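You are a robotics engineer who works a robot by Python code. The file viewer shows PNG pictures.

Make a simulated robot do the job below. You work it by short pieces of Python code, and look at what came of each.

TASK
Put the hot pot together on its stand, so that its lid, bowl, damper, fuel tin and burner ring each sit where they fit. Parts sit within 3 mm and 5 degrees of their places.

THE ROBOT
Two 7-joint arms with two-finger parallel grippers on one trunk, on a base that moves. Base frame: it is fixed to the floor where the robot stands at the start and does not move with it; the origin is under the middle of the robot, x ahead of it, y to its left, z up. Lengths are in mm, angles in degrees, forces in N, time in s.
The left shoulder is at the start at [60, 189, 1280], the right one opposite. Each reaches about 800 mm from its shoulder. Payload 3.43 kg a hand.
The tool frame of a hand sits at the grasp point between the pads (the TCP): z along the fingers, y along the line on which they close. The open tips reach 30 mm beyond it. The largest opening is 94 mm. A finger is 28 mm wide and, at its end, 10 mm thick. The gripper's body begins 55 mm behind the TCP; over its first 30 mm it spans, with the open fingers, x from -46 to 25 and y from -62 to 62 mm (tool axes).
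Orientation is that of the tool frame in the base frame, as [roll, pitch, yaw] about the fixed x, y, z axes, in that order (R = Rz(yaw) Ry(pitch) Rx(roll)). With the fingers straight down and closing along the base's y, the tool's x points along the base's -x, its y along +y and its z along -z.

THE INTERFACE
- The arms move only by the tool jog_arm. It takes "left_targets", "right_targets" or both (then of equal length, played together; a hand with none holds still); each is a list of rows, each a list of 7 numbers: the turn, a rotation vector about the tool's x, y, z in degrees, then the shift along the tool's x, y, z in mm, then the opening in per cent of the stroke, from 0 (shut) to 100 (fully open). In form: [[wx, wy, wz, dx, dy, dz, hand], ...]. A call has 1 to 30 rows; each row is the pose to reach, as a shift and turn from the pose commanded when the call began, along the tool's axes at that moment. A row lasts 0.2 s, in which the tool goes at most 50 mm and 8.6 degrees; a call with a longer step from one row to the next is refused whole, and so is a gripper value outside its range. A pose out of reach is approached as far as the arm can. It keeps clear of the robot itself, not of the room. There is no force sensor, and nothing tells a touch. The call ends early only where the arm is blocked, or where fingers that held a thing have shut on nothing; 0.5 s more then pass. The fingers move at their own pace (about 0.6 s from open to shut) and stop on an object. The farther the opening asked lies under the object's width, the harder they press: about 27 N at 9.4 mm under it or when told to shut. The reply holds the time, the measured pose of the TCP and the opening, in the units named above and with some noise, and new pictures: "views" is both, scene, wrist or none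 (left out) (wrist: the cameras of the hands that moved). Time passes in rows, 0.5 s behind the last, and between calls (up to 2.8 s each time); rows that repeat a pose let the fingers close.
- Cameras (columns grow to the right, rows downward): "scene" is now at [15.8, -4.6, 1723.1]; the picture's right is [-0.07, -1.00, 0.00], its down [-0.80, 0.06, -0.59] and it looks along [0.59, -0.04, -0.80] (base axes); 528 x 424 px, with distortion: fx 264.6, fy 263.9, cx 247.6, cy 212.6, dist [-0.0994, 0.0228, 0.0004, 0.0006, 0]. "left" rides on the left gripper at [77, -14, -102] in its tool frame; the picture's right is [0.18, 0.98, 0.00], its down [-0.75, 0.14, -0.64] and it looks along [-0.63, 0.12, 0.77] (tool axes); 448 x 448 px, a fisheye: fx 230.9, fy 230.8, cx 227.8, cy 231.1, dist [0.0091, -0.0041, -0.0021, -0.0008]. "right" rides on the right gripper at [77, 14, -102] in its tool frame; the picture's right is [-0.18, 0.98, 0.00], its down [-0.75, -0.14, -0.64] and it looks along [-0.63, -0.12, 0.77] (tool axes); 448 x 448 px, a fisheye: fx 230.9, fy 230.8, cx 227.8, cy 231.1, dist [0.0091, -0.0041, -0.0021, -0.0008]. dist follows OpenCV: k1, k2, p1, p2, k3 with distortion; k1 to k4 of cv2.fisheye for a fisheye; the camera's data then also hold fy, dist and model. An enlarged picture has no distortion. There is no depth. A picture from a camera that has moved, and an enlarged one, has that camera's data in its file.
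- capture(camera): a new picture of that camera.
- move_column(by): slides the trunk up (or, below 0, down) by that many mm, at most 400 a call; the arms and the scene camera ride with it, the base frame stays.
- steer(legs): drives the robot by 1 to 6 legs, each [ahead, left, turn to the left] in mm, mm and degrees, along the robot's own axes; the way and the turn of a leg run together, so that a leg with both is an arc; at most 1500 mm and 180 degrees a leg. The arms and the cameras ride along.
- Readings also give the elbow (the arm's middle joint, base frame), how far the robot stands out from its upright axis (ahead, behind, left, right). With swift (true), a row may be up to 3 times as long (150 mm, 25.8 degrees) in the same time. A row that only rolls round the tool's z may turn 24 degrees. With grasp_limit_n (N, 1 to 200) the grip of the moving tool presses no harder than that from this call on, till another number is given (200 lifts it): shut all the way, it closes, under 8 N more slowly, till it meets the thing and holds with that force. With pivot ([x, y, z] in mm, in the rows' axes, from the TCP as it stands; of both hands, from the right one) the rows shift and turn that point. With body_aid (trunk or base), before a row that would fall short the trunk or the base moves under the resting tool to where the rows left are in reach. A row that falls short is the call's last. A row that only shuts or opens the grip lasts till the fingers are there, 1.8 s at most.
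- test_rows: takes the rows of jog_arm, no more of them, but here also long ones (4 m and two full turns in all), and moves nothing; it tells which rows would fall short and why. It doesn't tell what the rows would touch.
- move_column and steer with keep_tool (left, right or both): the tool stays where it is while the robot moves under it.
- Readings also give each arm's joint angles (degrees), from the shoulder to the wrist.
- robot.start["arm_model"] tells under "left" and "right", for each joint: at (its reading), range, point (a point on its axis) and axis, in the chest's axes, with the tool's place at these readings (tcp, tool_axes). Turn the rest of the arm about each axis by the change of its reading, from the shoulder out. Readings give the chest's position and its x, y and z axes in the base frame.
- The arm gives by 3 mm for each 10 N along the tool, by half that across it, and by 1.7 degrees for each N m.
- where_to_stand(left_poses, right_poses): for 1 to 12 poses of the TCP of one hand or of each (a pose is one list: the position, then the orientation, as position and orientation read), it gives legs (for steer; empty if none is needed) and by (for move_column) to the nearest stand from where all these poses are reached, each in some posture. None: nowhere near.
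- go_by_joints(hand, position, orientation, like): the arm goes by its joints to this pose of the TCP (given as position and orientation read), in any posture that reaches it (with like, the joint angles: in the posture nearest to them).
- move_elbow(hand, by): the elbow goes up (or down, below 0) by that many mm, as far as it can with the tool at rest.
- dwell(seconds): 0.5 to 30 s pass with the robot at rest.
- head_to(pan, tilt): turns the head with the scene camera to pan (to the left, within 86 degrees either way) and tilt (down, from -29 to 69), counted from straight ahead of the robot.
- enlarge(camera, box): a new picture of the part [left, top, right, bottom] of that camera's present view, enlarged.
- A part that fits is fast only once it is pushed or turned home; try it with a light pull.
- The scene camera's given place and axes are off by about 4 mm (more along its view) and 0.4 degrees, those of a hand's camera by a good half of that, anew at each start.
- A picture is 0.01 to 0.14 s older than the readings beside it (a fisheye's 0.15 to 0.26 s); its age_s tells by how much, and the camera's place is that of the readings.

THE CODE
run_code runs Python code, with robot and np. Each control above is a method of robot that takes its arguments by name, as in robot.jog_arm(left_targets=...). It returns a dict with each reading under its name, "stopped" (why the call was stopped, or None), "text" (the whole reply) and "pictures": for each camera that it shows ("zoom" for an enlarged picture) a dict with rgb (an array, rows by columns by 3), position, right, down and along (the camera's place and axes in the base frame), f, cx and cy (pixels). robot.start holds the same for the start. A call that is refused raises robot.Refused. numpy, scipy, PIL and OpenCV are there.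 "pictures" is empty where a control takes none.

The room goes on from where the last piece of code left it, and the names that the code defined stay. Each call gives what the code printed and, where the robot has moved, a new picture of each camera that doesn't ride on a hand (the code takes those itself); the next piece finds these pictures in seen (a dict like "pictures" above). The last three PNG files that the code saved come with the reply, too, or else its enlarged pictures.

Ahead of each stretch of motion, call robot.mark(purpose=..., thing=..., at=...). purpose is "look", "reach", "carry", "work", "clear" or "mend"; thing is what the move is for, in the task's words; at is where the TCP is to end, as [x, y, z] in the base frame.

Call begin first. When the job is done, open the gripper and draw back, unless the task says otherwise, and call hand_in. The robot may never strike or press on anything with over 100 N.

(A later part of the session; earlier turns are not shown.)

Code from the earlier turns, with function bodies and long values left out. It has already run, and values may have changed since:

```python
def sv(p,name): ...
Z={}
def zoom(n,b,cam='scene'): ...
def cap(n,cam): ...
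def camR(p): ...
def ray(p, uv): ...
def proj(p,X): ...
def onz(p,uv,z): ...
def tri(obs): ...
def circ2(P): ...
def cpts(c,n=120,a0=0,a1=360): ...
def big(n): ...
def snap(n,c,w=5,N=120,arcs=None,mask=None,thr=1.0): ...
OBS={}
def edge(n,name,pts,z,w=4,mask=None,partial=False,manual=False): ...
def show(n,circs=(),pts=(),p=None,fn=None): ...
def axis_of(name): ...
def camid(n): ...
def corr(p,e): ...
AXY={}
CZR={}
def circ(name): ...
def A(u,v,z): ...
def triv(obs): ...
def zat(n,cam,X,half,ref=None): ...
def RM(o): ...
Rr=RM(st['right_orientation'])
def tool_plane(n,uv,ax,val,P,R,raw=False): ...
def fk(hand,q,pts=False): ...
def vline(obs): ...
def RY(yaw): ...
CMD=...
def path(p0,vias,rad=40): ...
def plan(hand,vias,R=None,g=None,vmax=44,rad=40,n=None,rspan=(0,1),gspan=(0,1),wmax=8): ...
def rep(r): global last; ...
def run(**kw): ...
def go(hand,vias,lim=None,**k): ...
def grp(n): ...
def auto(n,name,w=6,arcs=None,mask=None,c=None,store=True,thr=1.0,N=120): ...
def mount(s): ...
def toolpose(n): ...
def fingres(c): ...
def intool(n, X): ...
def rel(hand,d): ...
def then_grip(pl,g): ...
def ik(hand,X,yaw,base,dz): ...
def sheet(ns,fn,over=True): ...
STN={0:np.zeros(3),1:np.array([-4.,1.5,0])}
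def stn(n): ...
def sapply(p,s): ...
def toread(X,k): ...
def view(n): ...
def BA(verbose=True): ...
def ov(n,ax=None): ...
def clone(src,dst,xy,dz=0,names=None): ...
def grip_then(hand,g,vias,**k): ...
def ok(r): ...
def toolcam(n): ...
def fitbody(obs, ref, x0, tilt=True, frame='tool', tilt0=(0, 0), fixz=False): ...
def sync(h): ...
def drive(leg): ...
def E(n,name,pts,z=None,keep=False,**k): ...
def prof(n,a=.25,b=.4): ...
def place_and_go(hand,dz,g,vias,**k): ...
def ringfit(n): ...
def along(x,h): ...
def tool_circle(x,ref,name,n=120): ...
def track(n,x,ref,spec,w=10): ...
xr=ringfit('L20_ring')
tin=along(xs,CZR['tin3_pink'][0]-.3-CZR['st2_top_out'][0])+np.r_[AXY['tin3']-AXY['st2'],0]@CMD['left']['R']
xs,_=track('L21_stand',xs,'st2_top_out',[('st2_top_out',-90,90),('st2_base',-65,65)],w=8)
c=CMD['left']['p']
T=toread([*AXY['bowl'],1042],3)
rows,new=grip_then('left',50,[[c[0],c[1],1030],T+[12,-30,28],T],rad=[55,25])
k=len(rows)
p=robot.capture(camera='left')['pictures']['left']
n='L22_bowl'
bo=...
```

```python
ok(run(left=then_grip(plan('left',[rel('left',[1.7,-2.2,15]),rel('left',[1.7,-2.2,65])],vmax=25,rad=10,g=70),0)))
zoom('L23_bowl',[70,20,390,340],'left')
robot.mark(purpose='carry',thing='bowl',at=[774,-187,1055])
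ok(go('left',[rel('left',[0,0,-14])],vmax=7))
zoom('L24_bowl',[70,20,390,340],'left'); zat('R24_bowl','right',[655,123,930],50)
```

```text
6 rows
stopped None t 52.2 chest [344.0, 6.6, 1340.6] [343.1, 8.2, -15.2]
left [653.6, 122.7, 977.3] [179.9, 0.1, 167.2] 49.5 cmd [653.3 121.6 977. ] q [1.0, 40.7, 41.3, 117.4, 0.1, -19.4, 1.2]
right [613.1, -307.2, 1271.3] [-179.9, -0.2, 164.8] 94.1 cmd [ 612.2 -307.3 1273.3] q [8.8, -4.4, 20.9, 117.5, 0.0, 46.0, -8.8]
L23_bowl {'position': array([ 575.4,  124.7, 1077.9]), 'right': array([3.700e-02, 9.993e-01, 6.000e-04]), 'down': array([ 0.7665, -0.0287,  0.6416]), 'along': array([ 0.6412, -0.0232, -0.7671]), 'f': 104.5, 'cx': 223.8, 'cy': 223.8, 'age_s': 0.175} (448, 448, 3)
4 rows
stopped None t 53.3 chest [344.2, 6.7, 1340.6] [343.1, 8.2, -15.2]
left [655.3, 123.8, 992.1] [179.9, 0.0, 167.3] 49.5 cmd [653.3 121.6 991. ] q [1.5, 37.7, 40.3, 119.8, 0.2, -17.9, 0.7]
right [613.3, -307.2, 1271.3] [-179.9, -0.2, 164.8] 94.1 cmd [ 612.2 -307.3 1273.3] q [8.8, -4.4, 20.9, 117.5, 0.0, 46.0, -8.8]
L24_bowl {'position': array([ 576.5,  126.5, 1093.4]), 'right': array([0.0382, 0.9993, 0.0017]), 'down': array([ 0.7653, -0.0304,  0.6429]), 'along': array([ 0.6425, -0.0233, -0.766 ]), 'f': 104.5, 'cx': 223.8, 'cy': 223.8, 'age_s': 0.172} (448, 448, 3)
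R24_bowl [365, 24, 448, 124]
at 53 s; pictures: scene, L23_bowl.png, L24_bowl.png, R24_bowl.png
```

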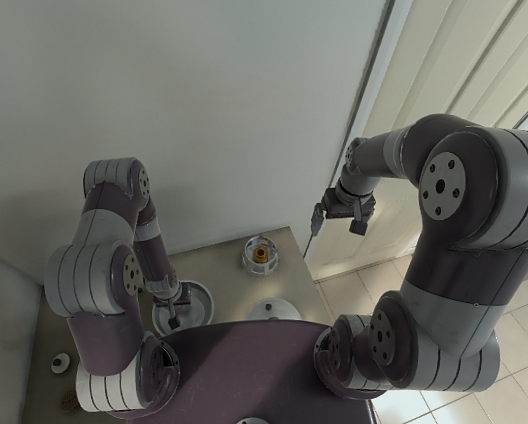

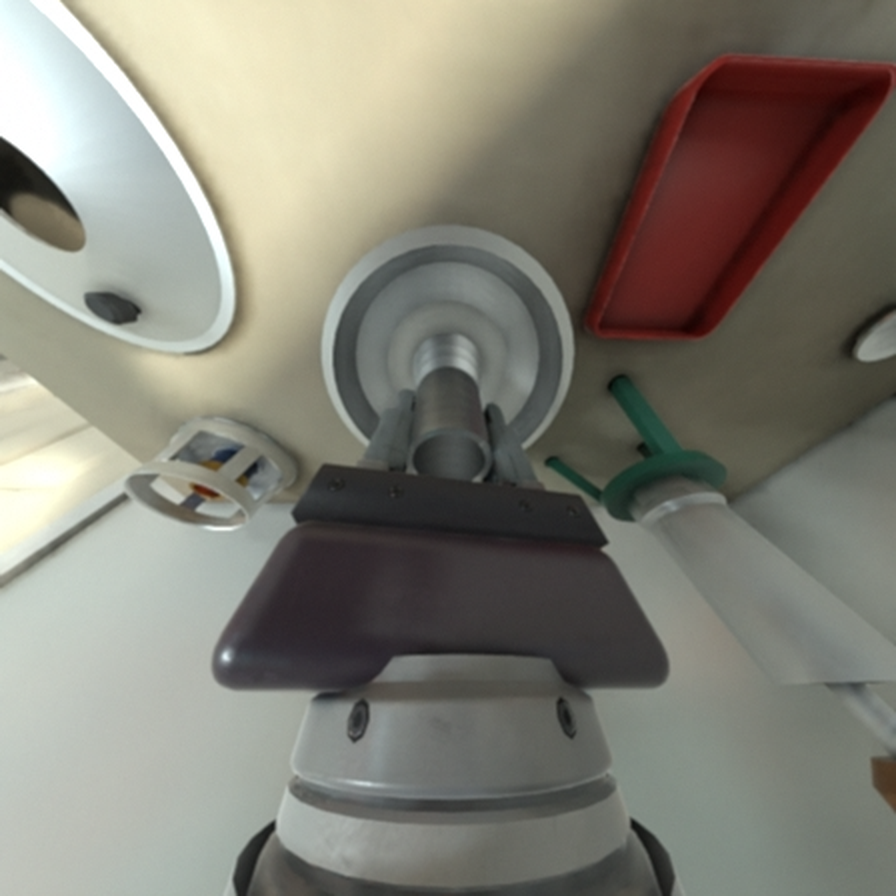

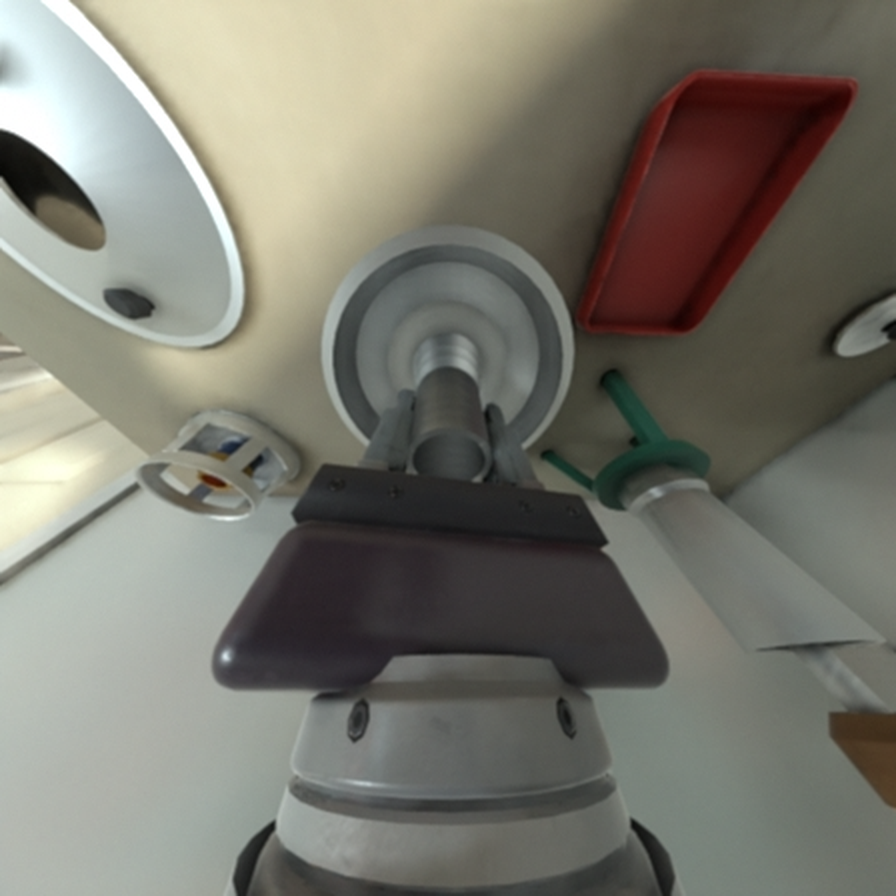

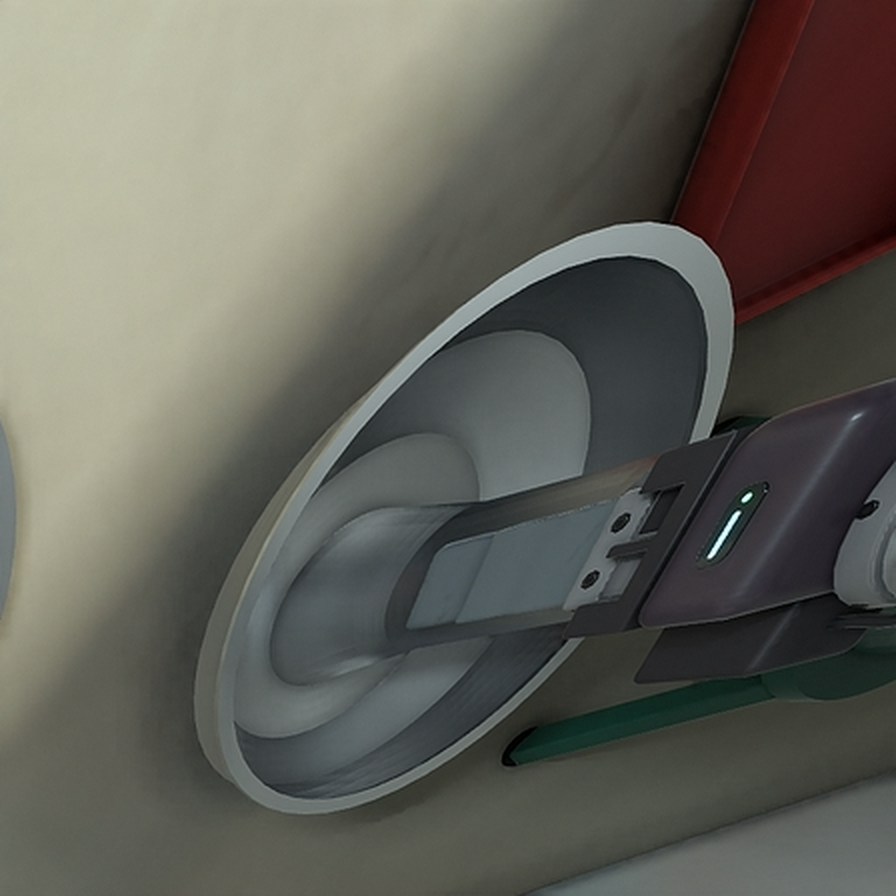

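```python
zoom('L24_b',[85,35,375,280],'left')
BS=[('bowl_out',-110,110),('bowl_in',-110,110),('chim_in',-80,80)]
xb,_=track('L24_b',np.array([0,0,-20.,0,0]),'chim_in',BS,w=4)
foot=along(xb,-149); print('foot in tool',foot)
c=CMD['left']['p']; T=np.array([774.4,-187.0,932.7+6])-CMD['left']['R']@foot; print(T)
ok(go('left',[[c[0]+12,c[1]-12,1083],[T[0],T[1],1088],T],rad=[70,18],vmax=32)); assert last['left_grip_width']>45
zoom('L25_b',[85,35,375,280],'left'); xb,_=track('L25_b',xb,'chim_in',BS,w=4); print('foot in tool',along(xb,-149))
zat('S25_b','scene',[765,-187,950],40); zat('R25_b','right',[765,-187,965],75)
```

```text
L24_b {'position': array([ 576.5,  126.5, 1093.4]), 'right': array([0.0382, 0.9993, 0.0017]), 'down': array([ 0.7653, -0.0304,  0.6429]), 'along': array([ 0.6425, -0.0233, -0.766 ]), 'f': 213.3, 'cx': 218.6, 'cy': 349.9, 'age_s': 0.172} (448, 448, 3)
L24_b bowl_out z 930 [655.7 123.3  99.1] sd 0.12 70
L24_b bowl_in z 930 [655.4 123.5  91.3] sd 0.09 70
L24_b chim_in z 1012 [654.9 124.   19.4] sd 0.06 43
chim_in tool [ -0.73  -0.03 -20.63  -0.11   0.08] rms 0.09
foot in tool [ -0.45202095  -0.24144444 128.36964655]
[ 774.00921074 -186.66848513 1067.06964655]
20 rows
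stopped None t 57.8 chest [344.7, 5.2, 1341.5] [343.1, 8.2, -15.2]
left [774.1, -184.3, 1067.6] [179.9, 0.1, 167.3] 49.4 cmd [ 774.  -186.7 1067.1] q [-32.8, 55.4, 9.7, 77.4, -0.2, 37.5, 35.3]
right [612.8, -308.4, 1271.7] [-180.0, -0.2, 164.8] 94.1 cmd [ 612.2 -307.3 1273.3] q [8.8, -4.6, 21.0, 117.7, 0.0, 45.9, -8.9]
L25_b {'position': array([ 697.3, -182.8, 1169.8]), 'right': array([0.0365, 0.9993, 0.0024]), 'down': array([ 0.7666, -0.0296,  0.6415]), 'along': array([ 0.6412, -0.0216, -0.7672]), 'f': 213.3, 'cx': 218.6, 'cy': 349.9, 'age_s': 0.174} (448, 448, 3)
L25_b bowl_out z 1007 [ 776.6 -185.7   98.5] sd 0.11 68
L25_b bowl_in z 1007 [ 776.2 -185.7   90.8] sd 0.11 68
L25_b chim_in z 1088 [ 774.3 -184.9   19.2] sd 0.05 51
chim_in tool [ 6.000e-02 -1.100e-01 -2.027e+01  8.500e-01 -1.000e-02] rms 0.09
foot in tool [-2.15531901e+00 -8.30827350e-02  1.28729453e+02]
S25_b [208, 211, 308, 291]
R25_b [241, 86, 391, 236]
at 58 s; pictures: scene, L25_b.png, S25_b.png, R25_b.png
```

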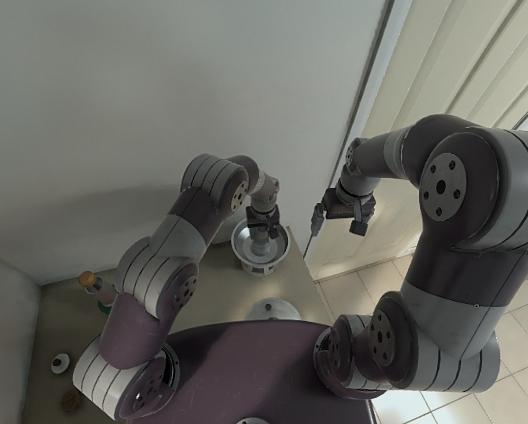

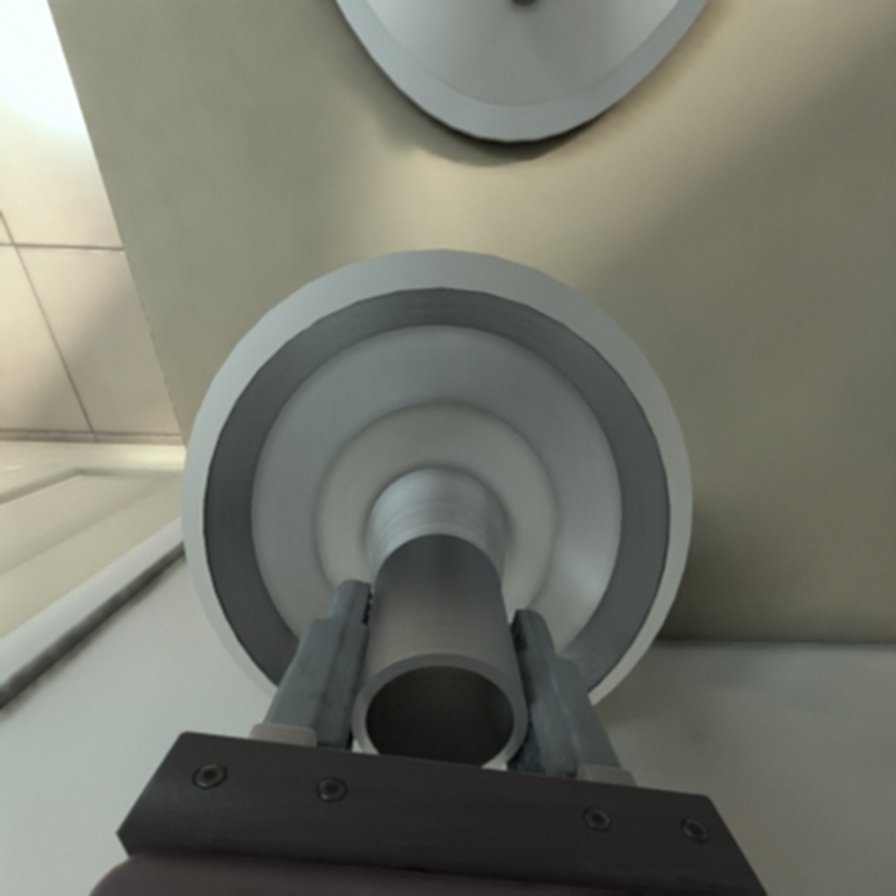

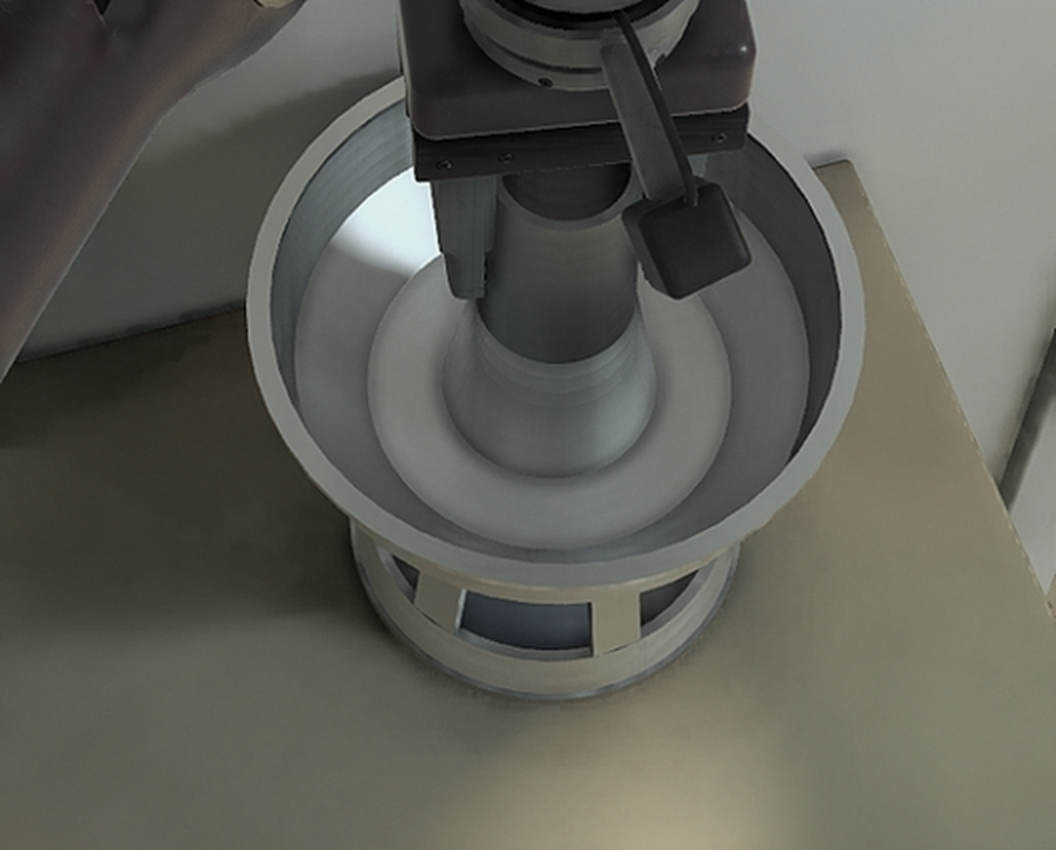

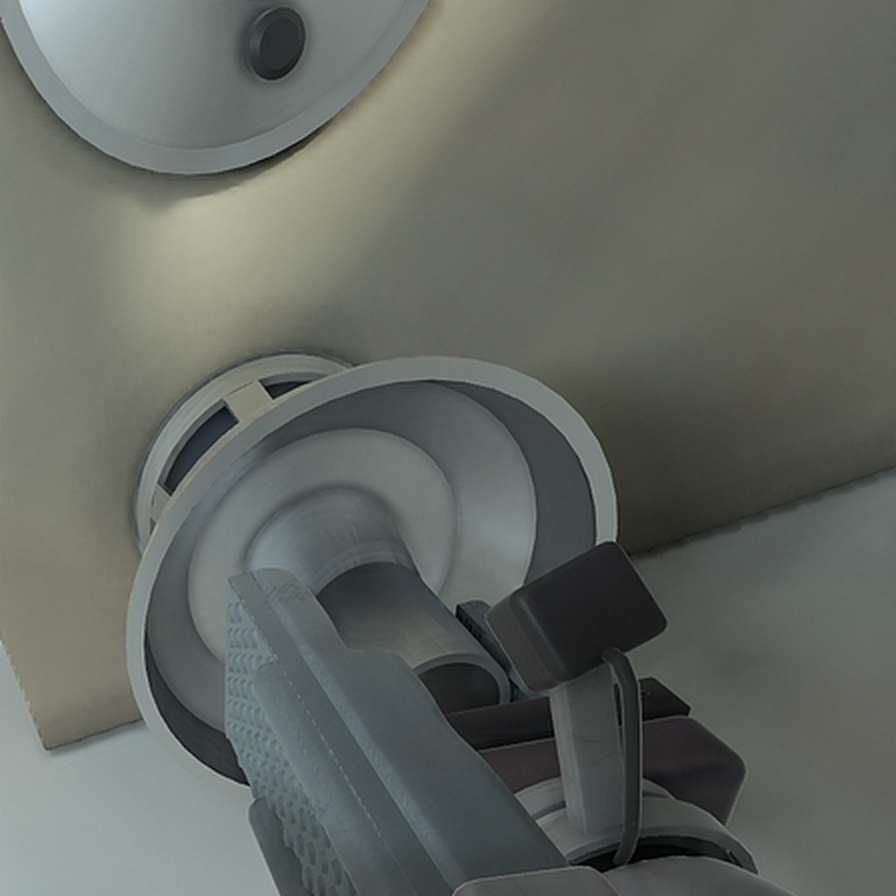

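```python
def wfit(n,name,c,arcs,w=6): return (n,name,auto(n,name,w,arcs=arcs,c=c,store=False))
def walong(x,h): return x[:3]+h*np.array([np.tan(np.radians(x[3])),np.tan(np.radians(x[4])),1])
oS=[E('S25_b','bowl_out',[[246,320],[280,190],[370,95],[800,155],[865,330],[760,520],[560,586],[330,495]],z=1006,mask=lambda u,v:v>150 and v<490),E('S25_b','bowl_in',[[271,320],[305,195],[390,108],[790,175],[842,330],[740,500],[560,562],[350,480]],z=1006,mask=lambda u,v:v>150 or u<400),E('S25_b','chim_knee',[[482,322],[510,352],[560,364],[610,347],[635,315]],z=1010,partial=True)]
oR=[E('R25_b','bowl_out',[[127,650],[150,735],[225,785],[400,358],[520,372],[600,445],[618,520]],z=1006,mask=lambda u,v:(u<235 and v>570)or(u>370 and v<530)),E('R25_b','bowl_in',[[145,650],[170,735],[230,779],[400,380],[520,393],[580,455],[598,530],[240,455]],z=1006,mask=lambda u,v:u<235 or v<530),E('R25_b','chim_knee',[[320,590],[345,570],[380,561],[415,570]],z=1010,partial=True)]
xw=fitbody(oS+oR,'bowl_out',[772,-186,1006],frame='w'); print('foot',walong(xw,-67).round(1))
tl=CMD['left']['R']@np.r_[xb[3:],0]; print(tl)
for n,o,a in(('S25_b',oS,(85,230)),('R25_b',oR,(135,265))):
    s=fitbody([wfit(n,'st2_base',circ('st2_base'),[a],4)],'st2_base',circ('st2_base')[:3],frame='w',tilt=False,fixz=True)
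    b=fitbody(o,'bowl_out',[772,-186,1005.7],frame='w',tilt=False,tilt0=tl[:2],fixz=True); print(n,'foot-stand',(walong(np.r_[b,tl[:2]],-67)-s).round(1))
```

```text
S25_b bowl_out z 1006 [ 777.2 -197.9  100.7] sd 0.18 46
S25_b bowl_in z 1006 [ 776.8 -197.7   93.3] sd 0.30 90
S25_b chim_knee z 1010 [ 776.8 -197.6   26.2] sd 0.05 45
R25_b bowl_out z 1006 [ 774.7 -188.6   99.5] sd 0.25 49
R25_b bowl_in z 1006 [ 774.5 -188.5   91.9] sd 0.26 71
R25_b chim_knee z 1010 [ 774.3 -188.2   25.5] sd 0.08 27
bowl_out w [ 7.70420e+02 -1.85970e+02  1.00669e+03 -7.30000e-01  2.40000e-01] rms 0.33
foot [ 771.3 -186.3  939.7]
[-8.35041837e-01  1.71889640e-01 -1.03573035e-18]
S25_b st2_base [ 769.4 -187.   852.6   72.3] sd 0.12 43
st2_base w [ 769.02 -186.85  852.58] rms 0.15
bowl_out w [ 770.72 -186.28 1005.7 ] rms 0.16
S25_b foot-stand [ 2.7  0.4 86.1]
R25_b st2_base [ 746.6 -186.7  852.6   48.8] sd 0.73 29
st2_base w [ 769.95 -177.28  852.58] rms 3.29
bowl_out w [ 771.2 -185.4 1005.7] rms 0.18
R25_b foot-stand [ 2.2 -8.3 86.1]
at 58 s; pictures: none, as the robot has not moved
```

```python
c=CMD['left']['p']
ok(go('left',[c+[-2.5,-.6,-2],c+[-2.5,-.6,-15]],vmax=4.5,rad=2))
zoom('L26_b',[85,35,375,280],'left'); xb,_=track('L26_b',xb,'chim_in',BS,w=5); print('foot in tool',along(xb,-149))
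zoom('S26_b',[208,211,308,291]); zoom('R26_b',[241,86,391,236],'right')
def bowlfit(k,z,xy=None):
    xy=AXY['st2'] if xy is None else xy; C=lambda nm:[*xy,z+CZR[nm][0]-CZR['bowl_out'][0],CZR[nm][1]]
    o=[wfit(f'S{k}_b','bowl_out',C('bowl_out'),[(30,115),(225,290)]),wfit(f'S{k}_b','bowl_in',C('bowl_in'),[(30,115),(225,290)]),wfit(f'S{k}_b','chim_knee',C('chim_knee'),[(110,210)]),
       wfit(f'R{k}_b','bowl_out',C('bowl_out'),[(75,145),(260,310)],4),wfit(f'R{k}_b','bowl_in',C('bowl_in'),[(75,130),(260,310)],4)]
    return fitbody(o,'bowl_out',[*xy,z],frame='w'),o
xw,o=bowlfit(26,993); print('foot',walong(xw,-67).round(1),AXY['st2'])
```

```text
6 rows
stopped None t 59.1 chest [344.3, 5.4, 1341.6] [343.1, 8.2, -15.2]
left [771.8, -186.2, 1054.2] [179.9, 0.0, 167.3] 49.4 cmd [ 771.5 -187.3 1052.1] q [-33.1, 57.0, 10.1, 76.5, -0.2, 36.4, 35.7]
right [612.4, -308.2, 1271.9] [-180.0, -0.2, 164.8] 94.1 cmd [ 612.2 -307.3 1273.3] q [8.8, -4.6, 21.0, 117.7, 0.0, 45.9, -8.9]
L26_b {'position': array([ 694.1, -183.1, 1155.9]), 'right': array([0.0369, 0.9993, 0.0026]), 'down': array([ 0.7655, -0.03  ,  0.6427]), 'along': array([ 0.6423, -0.0217, -0.7661]), 'f': 213.3, 'cx': 218.6, 'cy': 349.9, 'age_s': 0.187} (448, 448, 3)
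L26_b bowl_out z 992 [ 773.4 -186.1   99.2] sd 0.10 70
L26_b bowl_in z 992 [ 773.1 -186.    91.4] sd 0.10 72
L26_b chim_in z 1074 [ 772.8 -185.3   19.4] sd 0.05 52
chim_in tool [ -0.9    0.05 -20.3   -0.18   0.17] rms 0.09
foot in tool [ -0.41991285  -0.38444336 128.70051322]
S26_b {'position': array([ 357. ,   -3.9, 1784.2]), 'right': array([-3.305e-01, -9.438e-01, -8.000e-04]), 'down': array([-0.7596,  0.2665, -0.5933]), 'along': array([ 0.5602, -0.1955, -0.8049]), 'f': 1379.6, 'cx': 208.6, 'cy': 9.0, 'age_s': 0.031} (425, 528, 3)
R26_b {'position': array([ 541.9, -272.5, 1374.2]), 'right': array([4.332e-01, 9.013e-01, 2.000e-04]), 'down': array([ 0.6916, -0.3325,  0.6412]), 'along': array([ 0.578 , -0.2775, -0.7674]), 'f': 460.5, 'cx': -26.7, 'cy': 428.9, 'age_s': 0.226} (448, 448, 3)
S26_b bowl_out [ 767.3 -187.1  993.   100. ] sd 0.10 49
S26_b bowl_in [ 767.5 -187.1  993.    92.3] sd 0.07 46
S26_b chim_knee [ 767.4 -187.1  997.1   26. ] sd 0.07 32
R26_b bowl_out [ 767.6 -186.   993.    99.6] sd 0.07 32
R26_b bowl_in [ 767.6 -186.   993.    92.1] sd 0.07 30
bowl_out w [ 7.6699e+02 -1.8682e+02  9.9366e+02  4.1000e-01 -2.1000e-01] rms 0.36
foot [ 766.5 -186.6  926.7] [ 769.2414653  -186.54908009]
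at 59 s; pictures: scene, L26_b.png, S26_b.png, R26_b.png
```

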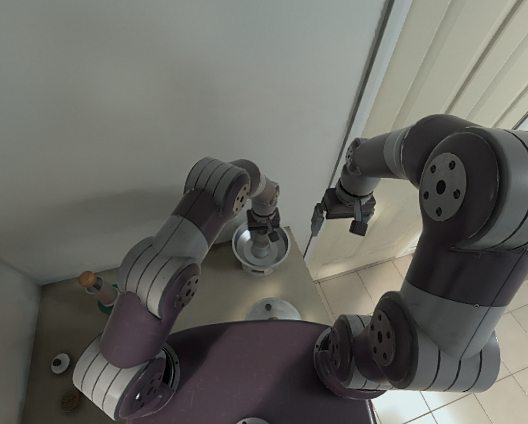

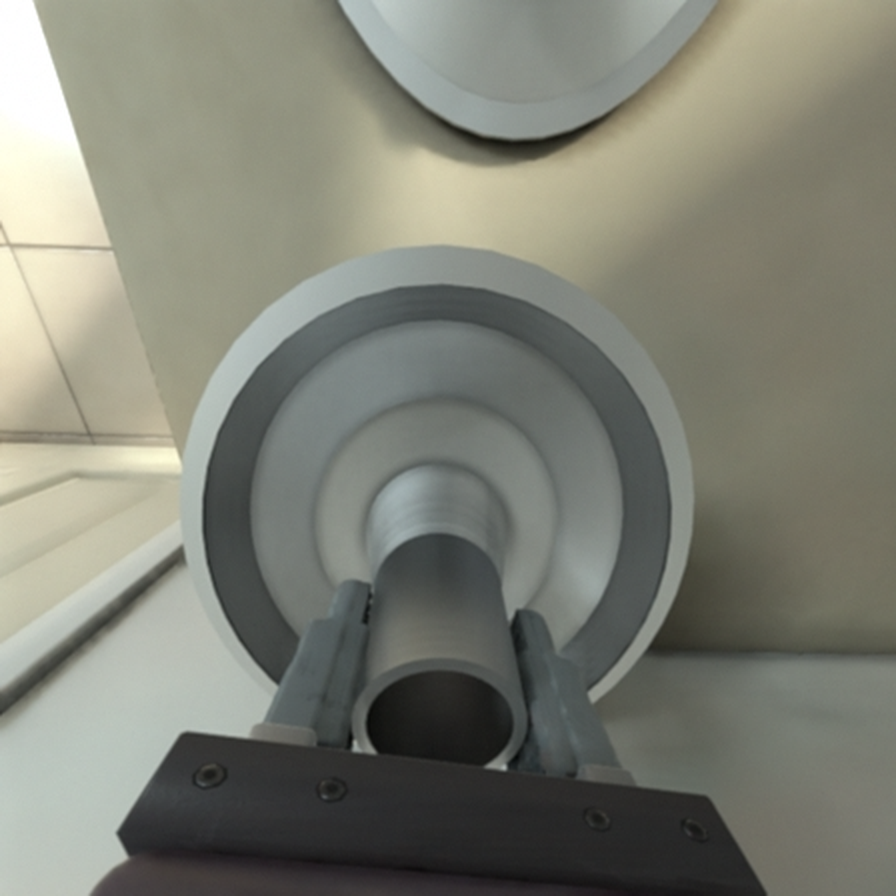

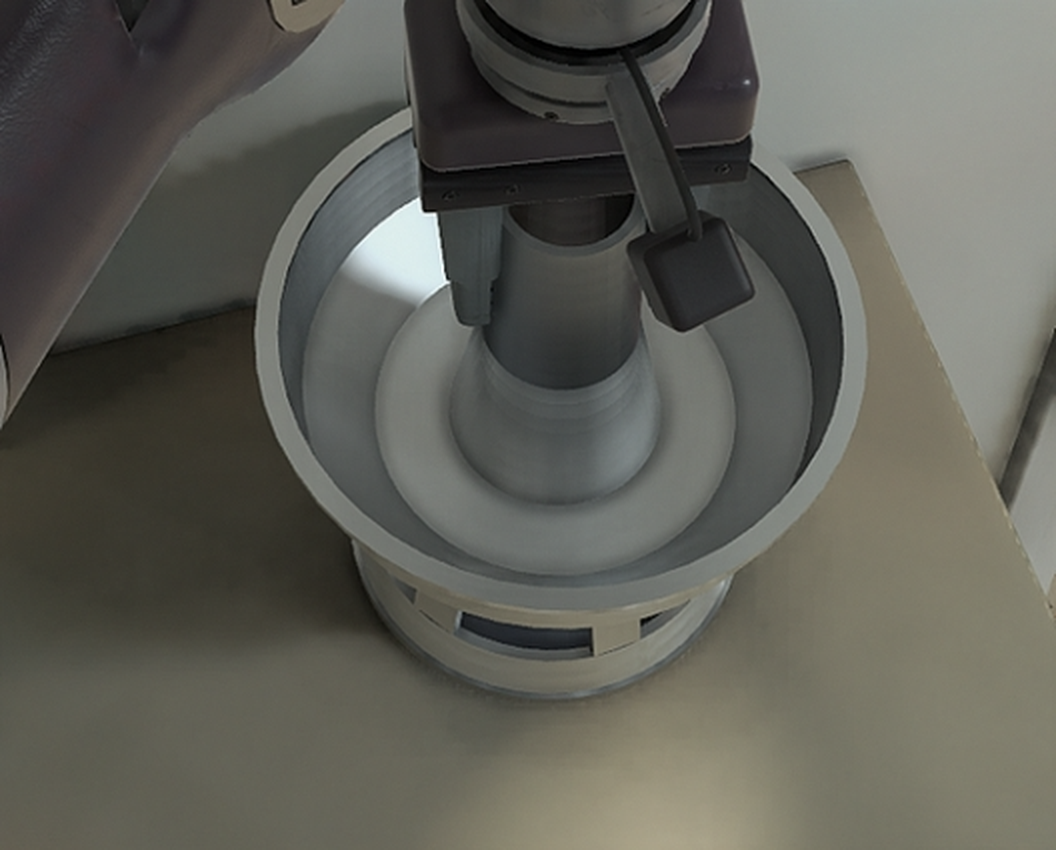

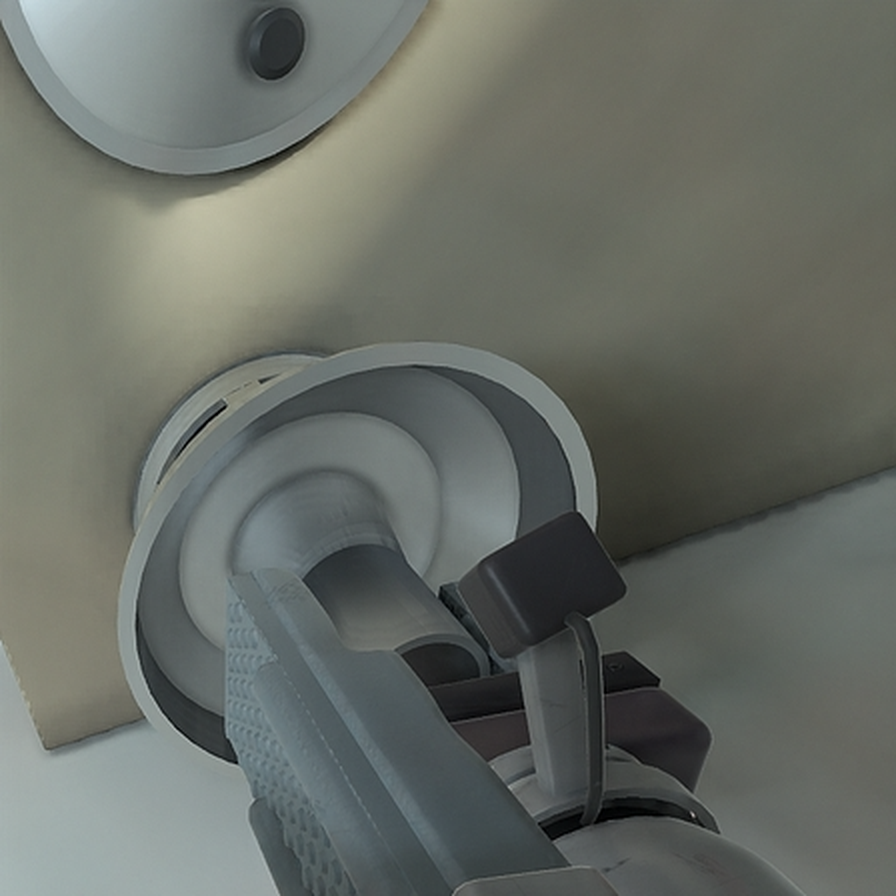

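```python
robot.mark(purpose='work',thing='bowl',at=[773,-187,1050])
ok(go('left',[CMD['left']['p']+[1,0,-3.5]],n=3))
zoom('L27_b',[85,35,375,280],'left'); xb,_=track('L27_b',xb,'chim_in',BS,w=5); print('foot in tool',along(xb,-149))
zoom('S27_b',[208,211,308,291]); zoom('R27_b',[241,86,391,236],'right')
xw,o=bowlfit(27,991); print('foot',walong(xw,-67).round(1),AXY['st2'])
```

```text
3 rows
stopped None t 59.8 chest [343.0, 6.9, 1340.5] [343.1, 8.2, -15.2]
left [771.9, -186.2, 1054.2] [179.9, 0.1, 167.2] 49.3 cmd [ 772.5 -187.3 1048.6] q [-33.0, 57.5, 9.9, 75.9, -0.1, 36.8, 35.4]
right [611.3, -306.6, 1272.0] [-179.9, -0.1, 164.8] 94.1 cmd [ 612.2 -307.3 1273.3] q [8.8, -4.3, 21.0, 117.5, 0.0, 45.9, -8.8]
L27_b {'position': array([ 694.2, -183.1, 1155.9]), 'right': array([0.0374, 0.9993, 0.0025]), 'down': array([ 0.7661, -0.0303,  0.6419]), 'along': array([ 0.6415, -0.022 , -0.7667]), 'f': 213.3, 'cx': 218.6, 'cy': 349.9, 'age_s': 0.185} (448, 448, 3)
L27_b bowl_out z 992 [ 773.3 -186.1   99.2] sd 0.10 69
L27_b bowl_in z 993 [ 772.5 -186.    90.8] sd 0.10 72
L27_b chim_in z 1074 [ 772.8 -185.4   19.4] sd 0.04 50
chim_in tool [ -0.88   0.05 -20.34  -0.15   0.16] rms 0.09
foot in tool [ -0.47533819  -0.37104474 128.66439086]
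S27_b {'position': array([ 354.4,   -2.7, 1784.4]), 'right': array([-3.305e-01, -9.438e-01, -6.000e-04]), 'down': array([-0.7587,  0.2661, -0.5946]), 'along': array([ 0.5614, -0.1961, -0.804 ]), 'f': 1379.6, 'cx': 208.6, 'cy': 9.0, 'age_s': 0.029} (425, 528, 3)
R27_b {'position': array([ 540.7, -273.7, 1374.1]), 'right': array([4.339e-01, 9.009e-01, 1.000e-04]), 'down': array([ 0.6913, -0.333 ,  0.6413]), 'along': array([ 0.5779, -0.2782, -0.7673]), 'f': 460.5, 'cx': -26.7, 'cy': 428.9, 'age_s': 0.224} (448, 448, 3)
S27_b bowl_out [ 768.4 -187.6  991.   100.2] sd 0.10 50
S27_b bowl_in [ 768.5 -187.6  991.    92.5] sd 0.05 45
S27_b chim_knee [ 768.1 -187.5  995.1   25.8] sd 0.04 30
R27_b bowl_out [ 768.1 -187.6  991.   100. ] sd 0.08 33
R27_b bowl_in [ 768.1 -187.7  991.    92.4] sd 0.05 28
bowl_out w [ 7.6819e+02 -1.8749e+02  9.9153e+02 -4.1000e-01  2.5000e-01] rms 0.14
foot [ 768.7 -187.8  924.5] [ 769.2414653  -186.54908009]
at 60 s; pictures: scene, L27_b.png, S27_b.png, R27_b.png
```

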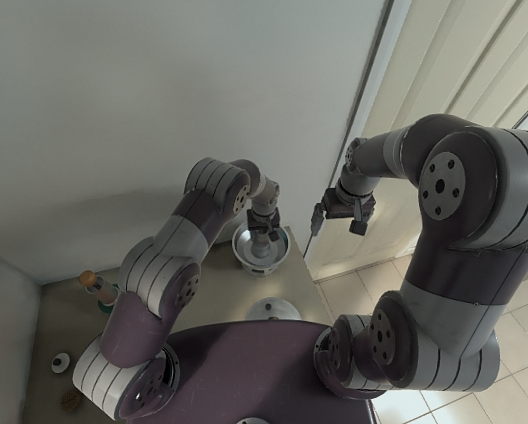

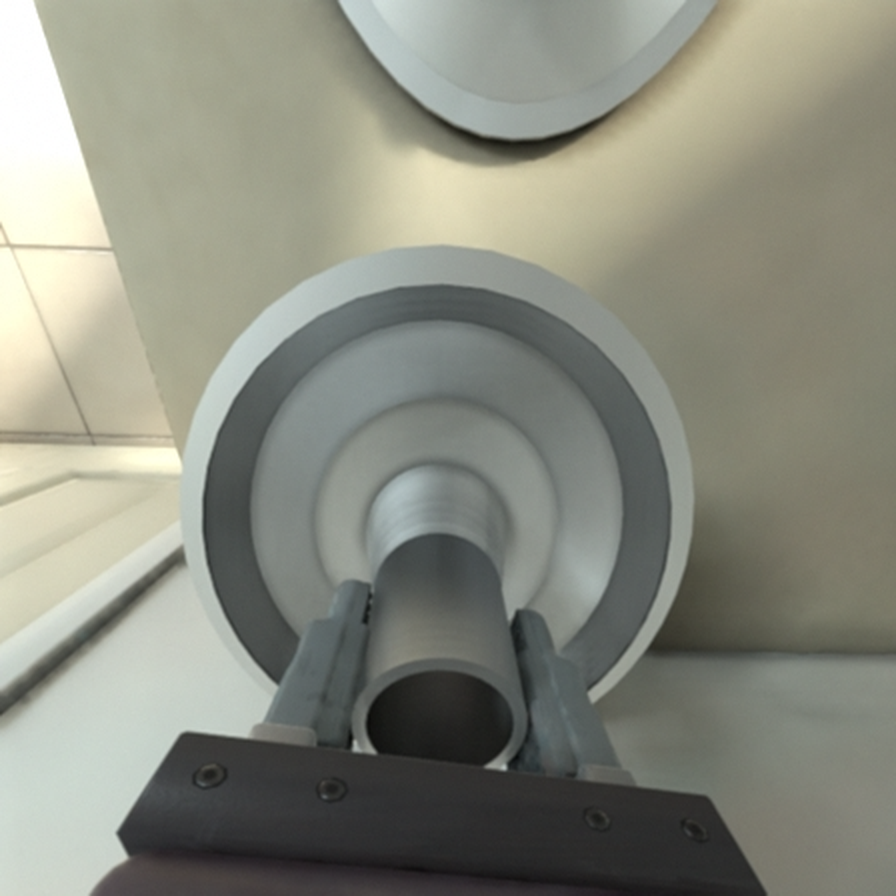

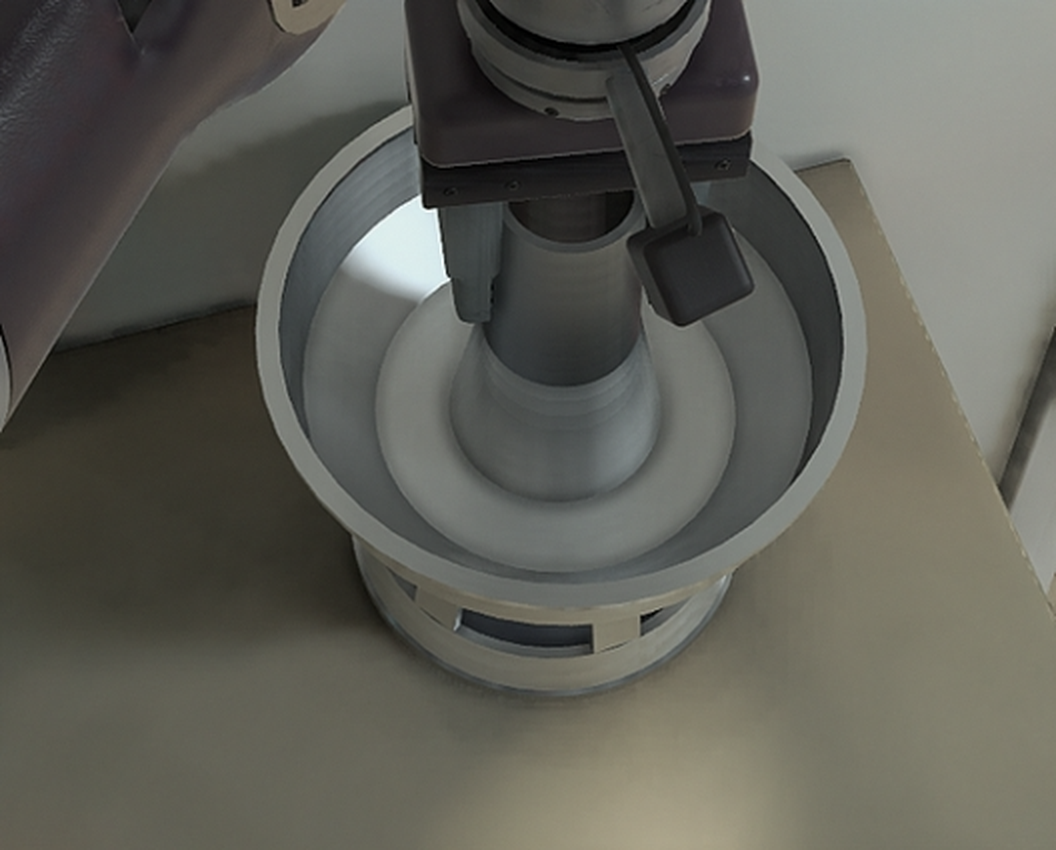

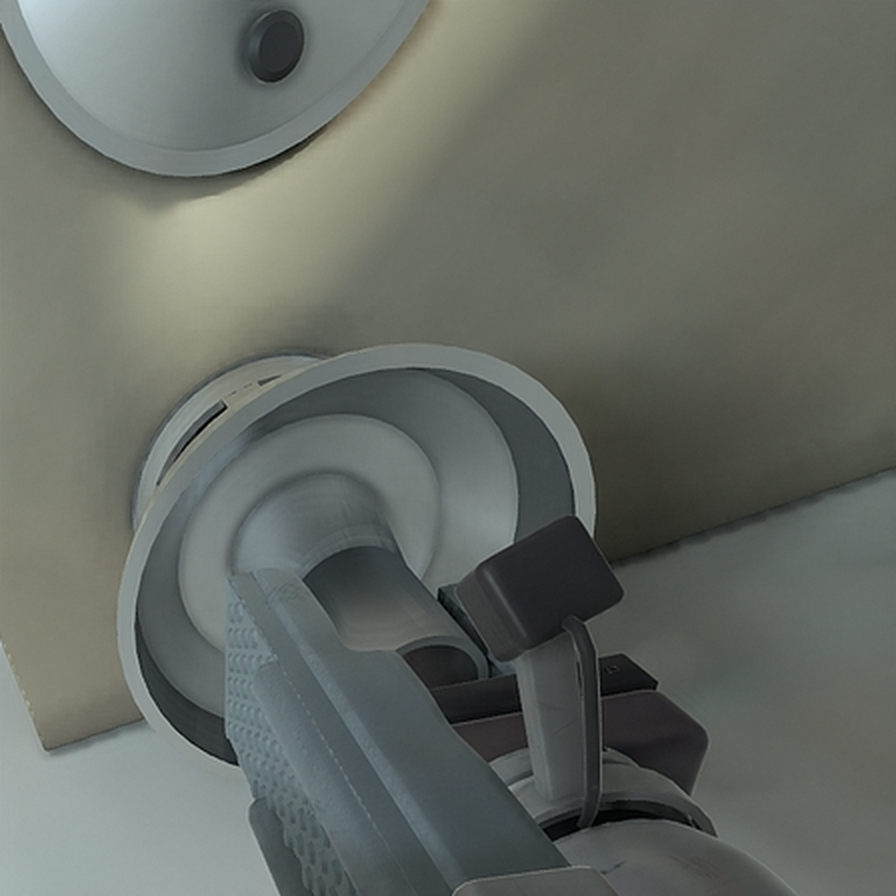

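```python
def prof(n):
    a=min(.25,3/n); b=min(.4,5/n); t=(np.arange(n)+.5)/n; v=np.minimum(1,np.minimum(t/a,((1-t)/b)**1.3))
    if n>2: v[-1]*=.15
    s=np.cumsum(v); return s/s[-1]
print('press knob top z',[onz(view('b'),[[186,114]],z)[0].round() for z in (1130,1160)])
c=CMD['left']['p']; TD=toread([*AXY['damp'],935],3); TK=toread([*AXY['kn2'],932],3)
v=AXY['kn1']-AXY['kn2']; yawK=np.degrees(np.arctan2(v[1],v[0]))-90-STN[3][2]; print(TD,TK,yawK)
robot.mark(purpose='clear',thing='bowl',at=[772,-187,1120])
L=grip_then('left',68,[[c[0],c[1],1140],[665,90,1140],[612,340,1130],TD+[0,0,100],TD],rad=[35,120,100,60],vmax=46,g=44,gspan=(.2,.9))
n=len(L[0]); print(n)
k=5; Rr=plan('right',[[600,-260,1080],TK+[0,0,60],TK],R=RY(yawK),g=34,rad=[90,40],n=n-k,rspan=(0,.93),gspan=(0,.8))
Rr=([[0,0,0,0,0,0,100.]]*k+Rr[0],Rr[1])
for rows in(L[0],Rr[0]):
    a=np.diff(np.r_[np.zeros((1,7)),np.array(rows)],axis=0); print(len(rows),np.linalg.norm(a[:,:3],axis=1).max(),np.linalg.norm(a[:,3:6],axis=1).max())
print(robot.test_rows(left_targets=L[0],right_targets=Rr[0])['text'])
print((c+np.array(L[0])[:,3:6]@CMD['left']['R'].T).round())
```

```text
press knob top z [array([ 755.,  331., 1130.]), array([ 718.,  314., 1160.])]
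[627.77751016 554.35080187 935.        ] [ 589.63003648 -146.02531929  932.        ] 86.96885821415474
Traceback (most recent call last):
  File "code60", line 10, in <module>
    L=grip_then('left',68,[[c[0],c[1],1140],[665,90,1140],[612,340,1130],TD+[0,0,100],TD],rad=[35,120,100,60],vmax=46,g=44,gspan=(.2,.9))
TypeError: grip_then() got multiple values for argument 'g'
at 60 s; pictures: none, as the robot has not moved
```

```python
def grip_then(hand,g1,vias,**k):
    g0=CMD[hand]['g']; CMD[hand]['g']=g1
    try: rows,new=plan(hand,vias,**k)
    finally: CMD[hand]['g']=g0
    return [[0,0,0,0,0,0,g1/94*100]]+rows,new
TD=TD+[2,1,0]
L=grip_then('left',68,[[c[0],c[1],1145],[665,90,1135],[612,340,1115],TD+[0,0,90],TD],rad=[32,120,100,60],vmax=46,g=44,gspan=(.2,.9))
n=len(L[0]); print(n)
k=5; Rr=plan('right',[[600,-260,1080],TK+[0,0,60],TK],R=RY(yawK),g=34,rad=[90,40],n=n-k,rspan=(0,.93),gspan=(0,.8))
Rr=([[0,0,0,0,0,0,100.]]*k+Rr[0],Rr[1])
for rows in(L[0],Rr[0]):
    a=np.diff(np.r_[np.zeros((1,7)),np.array(rows)],axis=0); print(len(rows),np.linalg.norm(a[:,:3],axis=1).max(),np.linalg.norm(a[:,3:6],axis=1).max())
print(robot.test_rows(left_targets=L[0],right_targets=Rr[0])['text'])
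print(np.c_[(c+np.array(L[0])[:,3:6]@CMD['left']['R'].T),(CMD['right']['p']+np.array(Rr[0])[:,3:6]@CMD['right']['R'].T)].round().astype(int))
```

```text
26
26 0.0 45.82476506213643
26 6.592018583104877 23.601329454079487
left hand would fall short: row 13, 14, 15 (row 13: the arm would meet the robot's body; short by 13.0 mm and 0.0 degrees; another posture of the arm reaches the last pose; with body_aid the robot looks for a place from which the rows are in reach)
[[ 773 -187 1049  612 -307 1273]
 [ 773 -187 1056  612 -307 1273]
 [ 773 -187 1079  612 -307 1273]
 [ 772 -187 1117  612 -307 1273]
 [ 761 -159 1144  612 -307 1273]
 [ 745 -116 1142  612 -306 1269]
 [ 728  -73 1141  611 -304 1258]
 [ 712  -31 1139  610 -299 1239]
 [ 696   12 1138  609 -293 1216]
 [ 681   56 1136  607 -288 1193]
 [ 667   99 1133  606 -282 1170]
 [ 655  143 1130  604 -276 1148]
 [ 644  188 1127  603 -268 1125]
 [ 635  233 1124  601 -258 1104]
 [ 626  277 1119  599 -247 1084]
 [ 620  322 1111  598 -233 1065]
 [ 618  366 1100  596 -216 1048]
 [ 618  410 1085  594 -198 1032]
 [ 621  452 1068  593 -180 1018]
 [ 625  494 1051  591 -163 1002]
 [ 628  533 1027  590 -151  982]
 [ 629  552  992  590 -147  962]
 [ 630  555  964  590 -146  947]
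 [ 630  555  945  590 -146  937]
 [ 630  555  935  590 -146  932]
 [ 630  555  935  590 -146  932]]
at 60 s; pictures: scene
```

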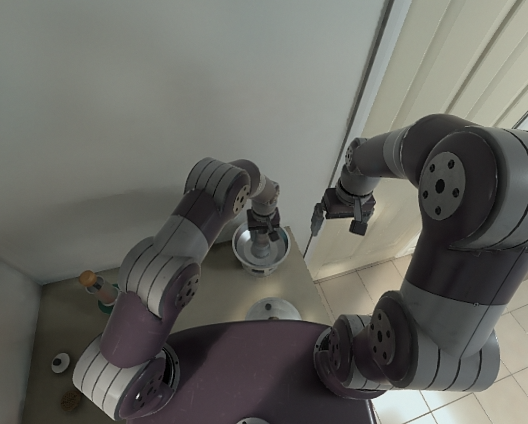

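```python
def press_clear(X,R):
    o=[]
    for x in X:
        d=(np.array([756,334,0])-x)@R; o.append(np.hypot(max(-46-d[0],d[0]-25,0),max(abs(d[1])-62,0))-36)
    return np.array(o)
L=grip_then('left',72,[rel('left',[88,0,-25]),[672,130,1045],[606,330,1035],TD+[0,0,80],TD],rad=[35,100,100,60],vmax=46,g=44,gspan=(.2,.9))
n=len(L[0]); print(n)
k=2; Rr=plan('right',[[595,-290,1100],TK+[0,0,60],TK],R=RY(yawK),g=34,rad=[90,40],n=n-k,rspan=(0,.95),gspan=(0,.8))
Rr=([[0,0,0,0,0,0,100.]]*k+Rr[0],Rr[1])
for rows in(L[0],Rr[0]):
    a=np.diff(np.r_[np.zeros((1,7)),np.array(rows)],axis=0); print(len(rows),np.linalg.norm(a[:,:3],axis=1).max(),np.linalg.norm(a[:,3:6],axis=1).max())
print(robot.test_rows(left_targets=L[0],right_targets=Rr[0])['text'])
XL=c+np.array(L[0])[:,3:6]@CMD['left']['R'].T
print(np.c_[XL,press_clear(XL,CMD['left']['R']),(CMD['right']['p']+np.array(Rr[0])[:,3:6]@CMD['right']['R'].T)].round().astype(int))
```

```text
25
25 0.0 44.619484533105044
25 5.760015624978813 21.446029142943917
left hand would fall short: row 13, 14, 15, 16, 17, 18 (row 13: the arm would meet the robot's body; short by 43.0 mm and 0.0 degrees; another posture of the arm reaches the last pose; with body_aid the robot looks for a place from which the rows are in reach)
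[[ 773 -187 1049  419  612 -307 1273]
 [ 766 -186 1051  418  612 -307 1273]
 [ 745 -181 1057  414  612 -307 1270]
 [ 710 -173 1067  409  611 -306 1259]
 [ 685 -139 1071  379  609 -304 1241]
 [ 683  -94 1066  336  607 -302 1220]
 [ 681  -50 1062  293  605 -300 1199]
 [ 679   -6 1058  250  603 -297 1178]
 [ 676   39 1054  208  601 -293 1157]
 [ 672   83 1050  165  599 -287 1136]
 [ 666  127 1046  124  597 -278 1117]
 [ 656  170 1043   84  596 -268 1098]
 [ 644  213 1041   52  594 -255 1081]
 [ 631  256 1039   36  593 -241 1065]
 [ 621  299 1036   43  593 -225 1051]
 [ 615  343 1033   57  592 -208 1038]
 [ 614  388 1030   68  591 -190 1025]
 [ 617  432 1026   75  591 -173 1012]
 [ 621  476 1022   89  590 -159  996]
 [ 626  520 1015  116  590 -150  977]
 [ 629  548  990  137  590 -146  959]
 [ 630  555  963  142  590 -146  945]
 [ 630  555  945  142  590 -146  937]
 [ 630  555  935  142  590 -146  932]
 [ 630  555  935  142  590 -146  932]]
at 60 s; pictures: scene
```

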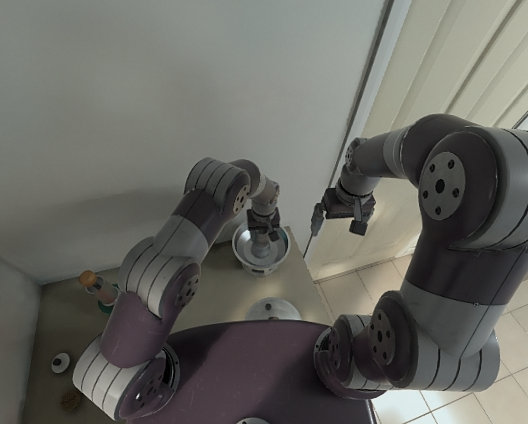

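```python
def press_clear(X,R):
    o=[]
    for x in X:
        d=(np.array([756,334,0])-x)@R
        b=np.hypot(max(np.hypot(max(-50-d[0],d[0]-100,0),max(abs(d[1])-66,0))-36,0),max(x[2]+55-1132,0)); f=np.hypot(max(np.hypot(max(abs(d[0])-30,0),max(abs(d[1])-48,0))-36,0),max(x[2]-60-1132,0)); o.append(min(b,f))
    return np.array(o)
L=grip_then('left',72,[rel('left',[62,0,-85]),[700,110,1160],[640,370,1150],TD+[0,0,110],TD],rad=[30,100,100,70],vmax=46,g=44,gspan=(.2,.9))
n=len(L[0]); print(n)
k=3; Rr=plan('right',[[595,-290,1100],TK+[0,0,60],TK],R=RY(yawK),g=34,rad=[90,40],n=n-k,rspan=(0,.95),gspan=(0,.8))
Rr=([[0,0,0,0,0,0,100.]]*k+Rr[0],Rr[1])
for rows in(L[0],Rr[0]):
    a=np.diff(np.r_[np.zeros((1,7)),np.array(rows)],axis=0); print(len(rows),np.linalg.norm(a[:,:3],axis=1).max(),np.linalg.norm(a[:,3:6],axis=1).max())
print(robot.test_rows(left_targets=L[0],right_targets=Rr[0])['text'])
XL=c+np.array(L[0])[:,3:6]@CMD['left']['R'].T
print(np.c_[XL,press_clear(XL,CMD['left']['R']),(CMD['right']['p']+np.array(Rr[0])[:,3:6]@CMD['right']['R'].T)].round().astype(int))
```

```text
27
27 0.0 44.164565196546434
27 5.467015456352761 20.35383693557557
every row is in reach
[[ 773 -187 1049  405  612 -307 1273]
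 [ 768 -186 1055  405  612 -307 1273]
 [ 756 -184 1072  404  612 -307 1273]
 [ 734 -179 1102  405  612 -307 1270]
 [ 713 -160 1133  394  611 -306 1260]
 [ 709 -117 1139  354  609 -304 1243]
 [ 708  -73 1143  313  607 -302 1223]
 [ 706  -29 1147  272  605 -300 1203]
 [ 704   15 1151  233  603 -298 1183]
 [ 701   59 1154  194  601 -295 1163]
 [ 696  103 1157  154  599 -289 1143]
 [ 690  147 1157  113  598 -282 1124]
 [ 681  190 1157   73  596 -273 1106]
 [ 672  233 1155   39  595 -262 1089]
 [ 662  276 1154   22  594 -249 1074]
 [ 653  319 1149   32  593 -234 1059]
 [ 645  362 1140   48  592 -218 1046]
 [ 640  403 1126   62  592 -202 1034]
 [ 636  443 1108   64  591 -186 1022]
 [ 634  482 1087   78  591 -170 1009]
 [ 632  518 1062  105  590 -157  994]
 [ 630  545 1027  127  590 -149  975]
 [ 630  555  990  136  590 -146  957]
 [ 630  555  963  136  590 -146  945]
 [ 630  555  945  136  590 -146  936]
 [ 630  555  935  136  590 -146  932]
 [ 630  555  935  136  590 -146  932]]
at 60 s; pictures: scene
```

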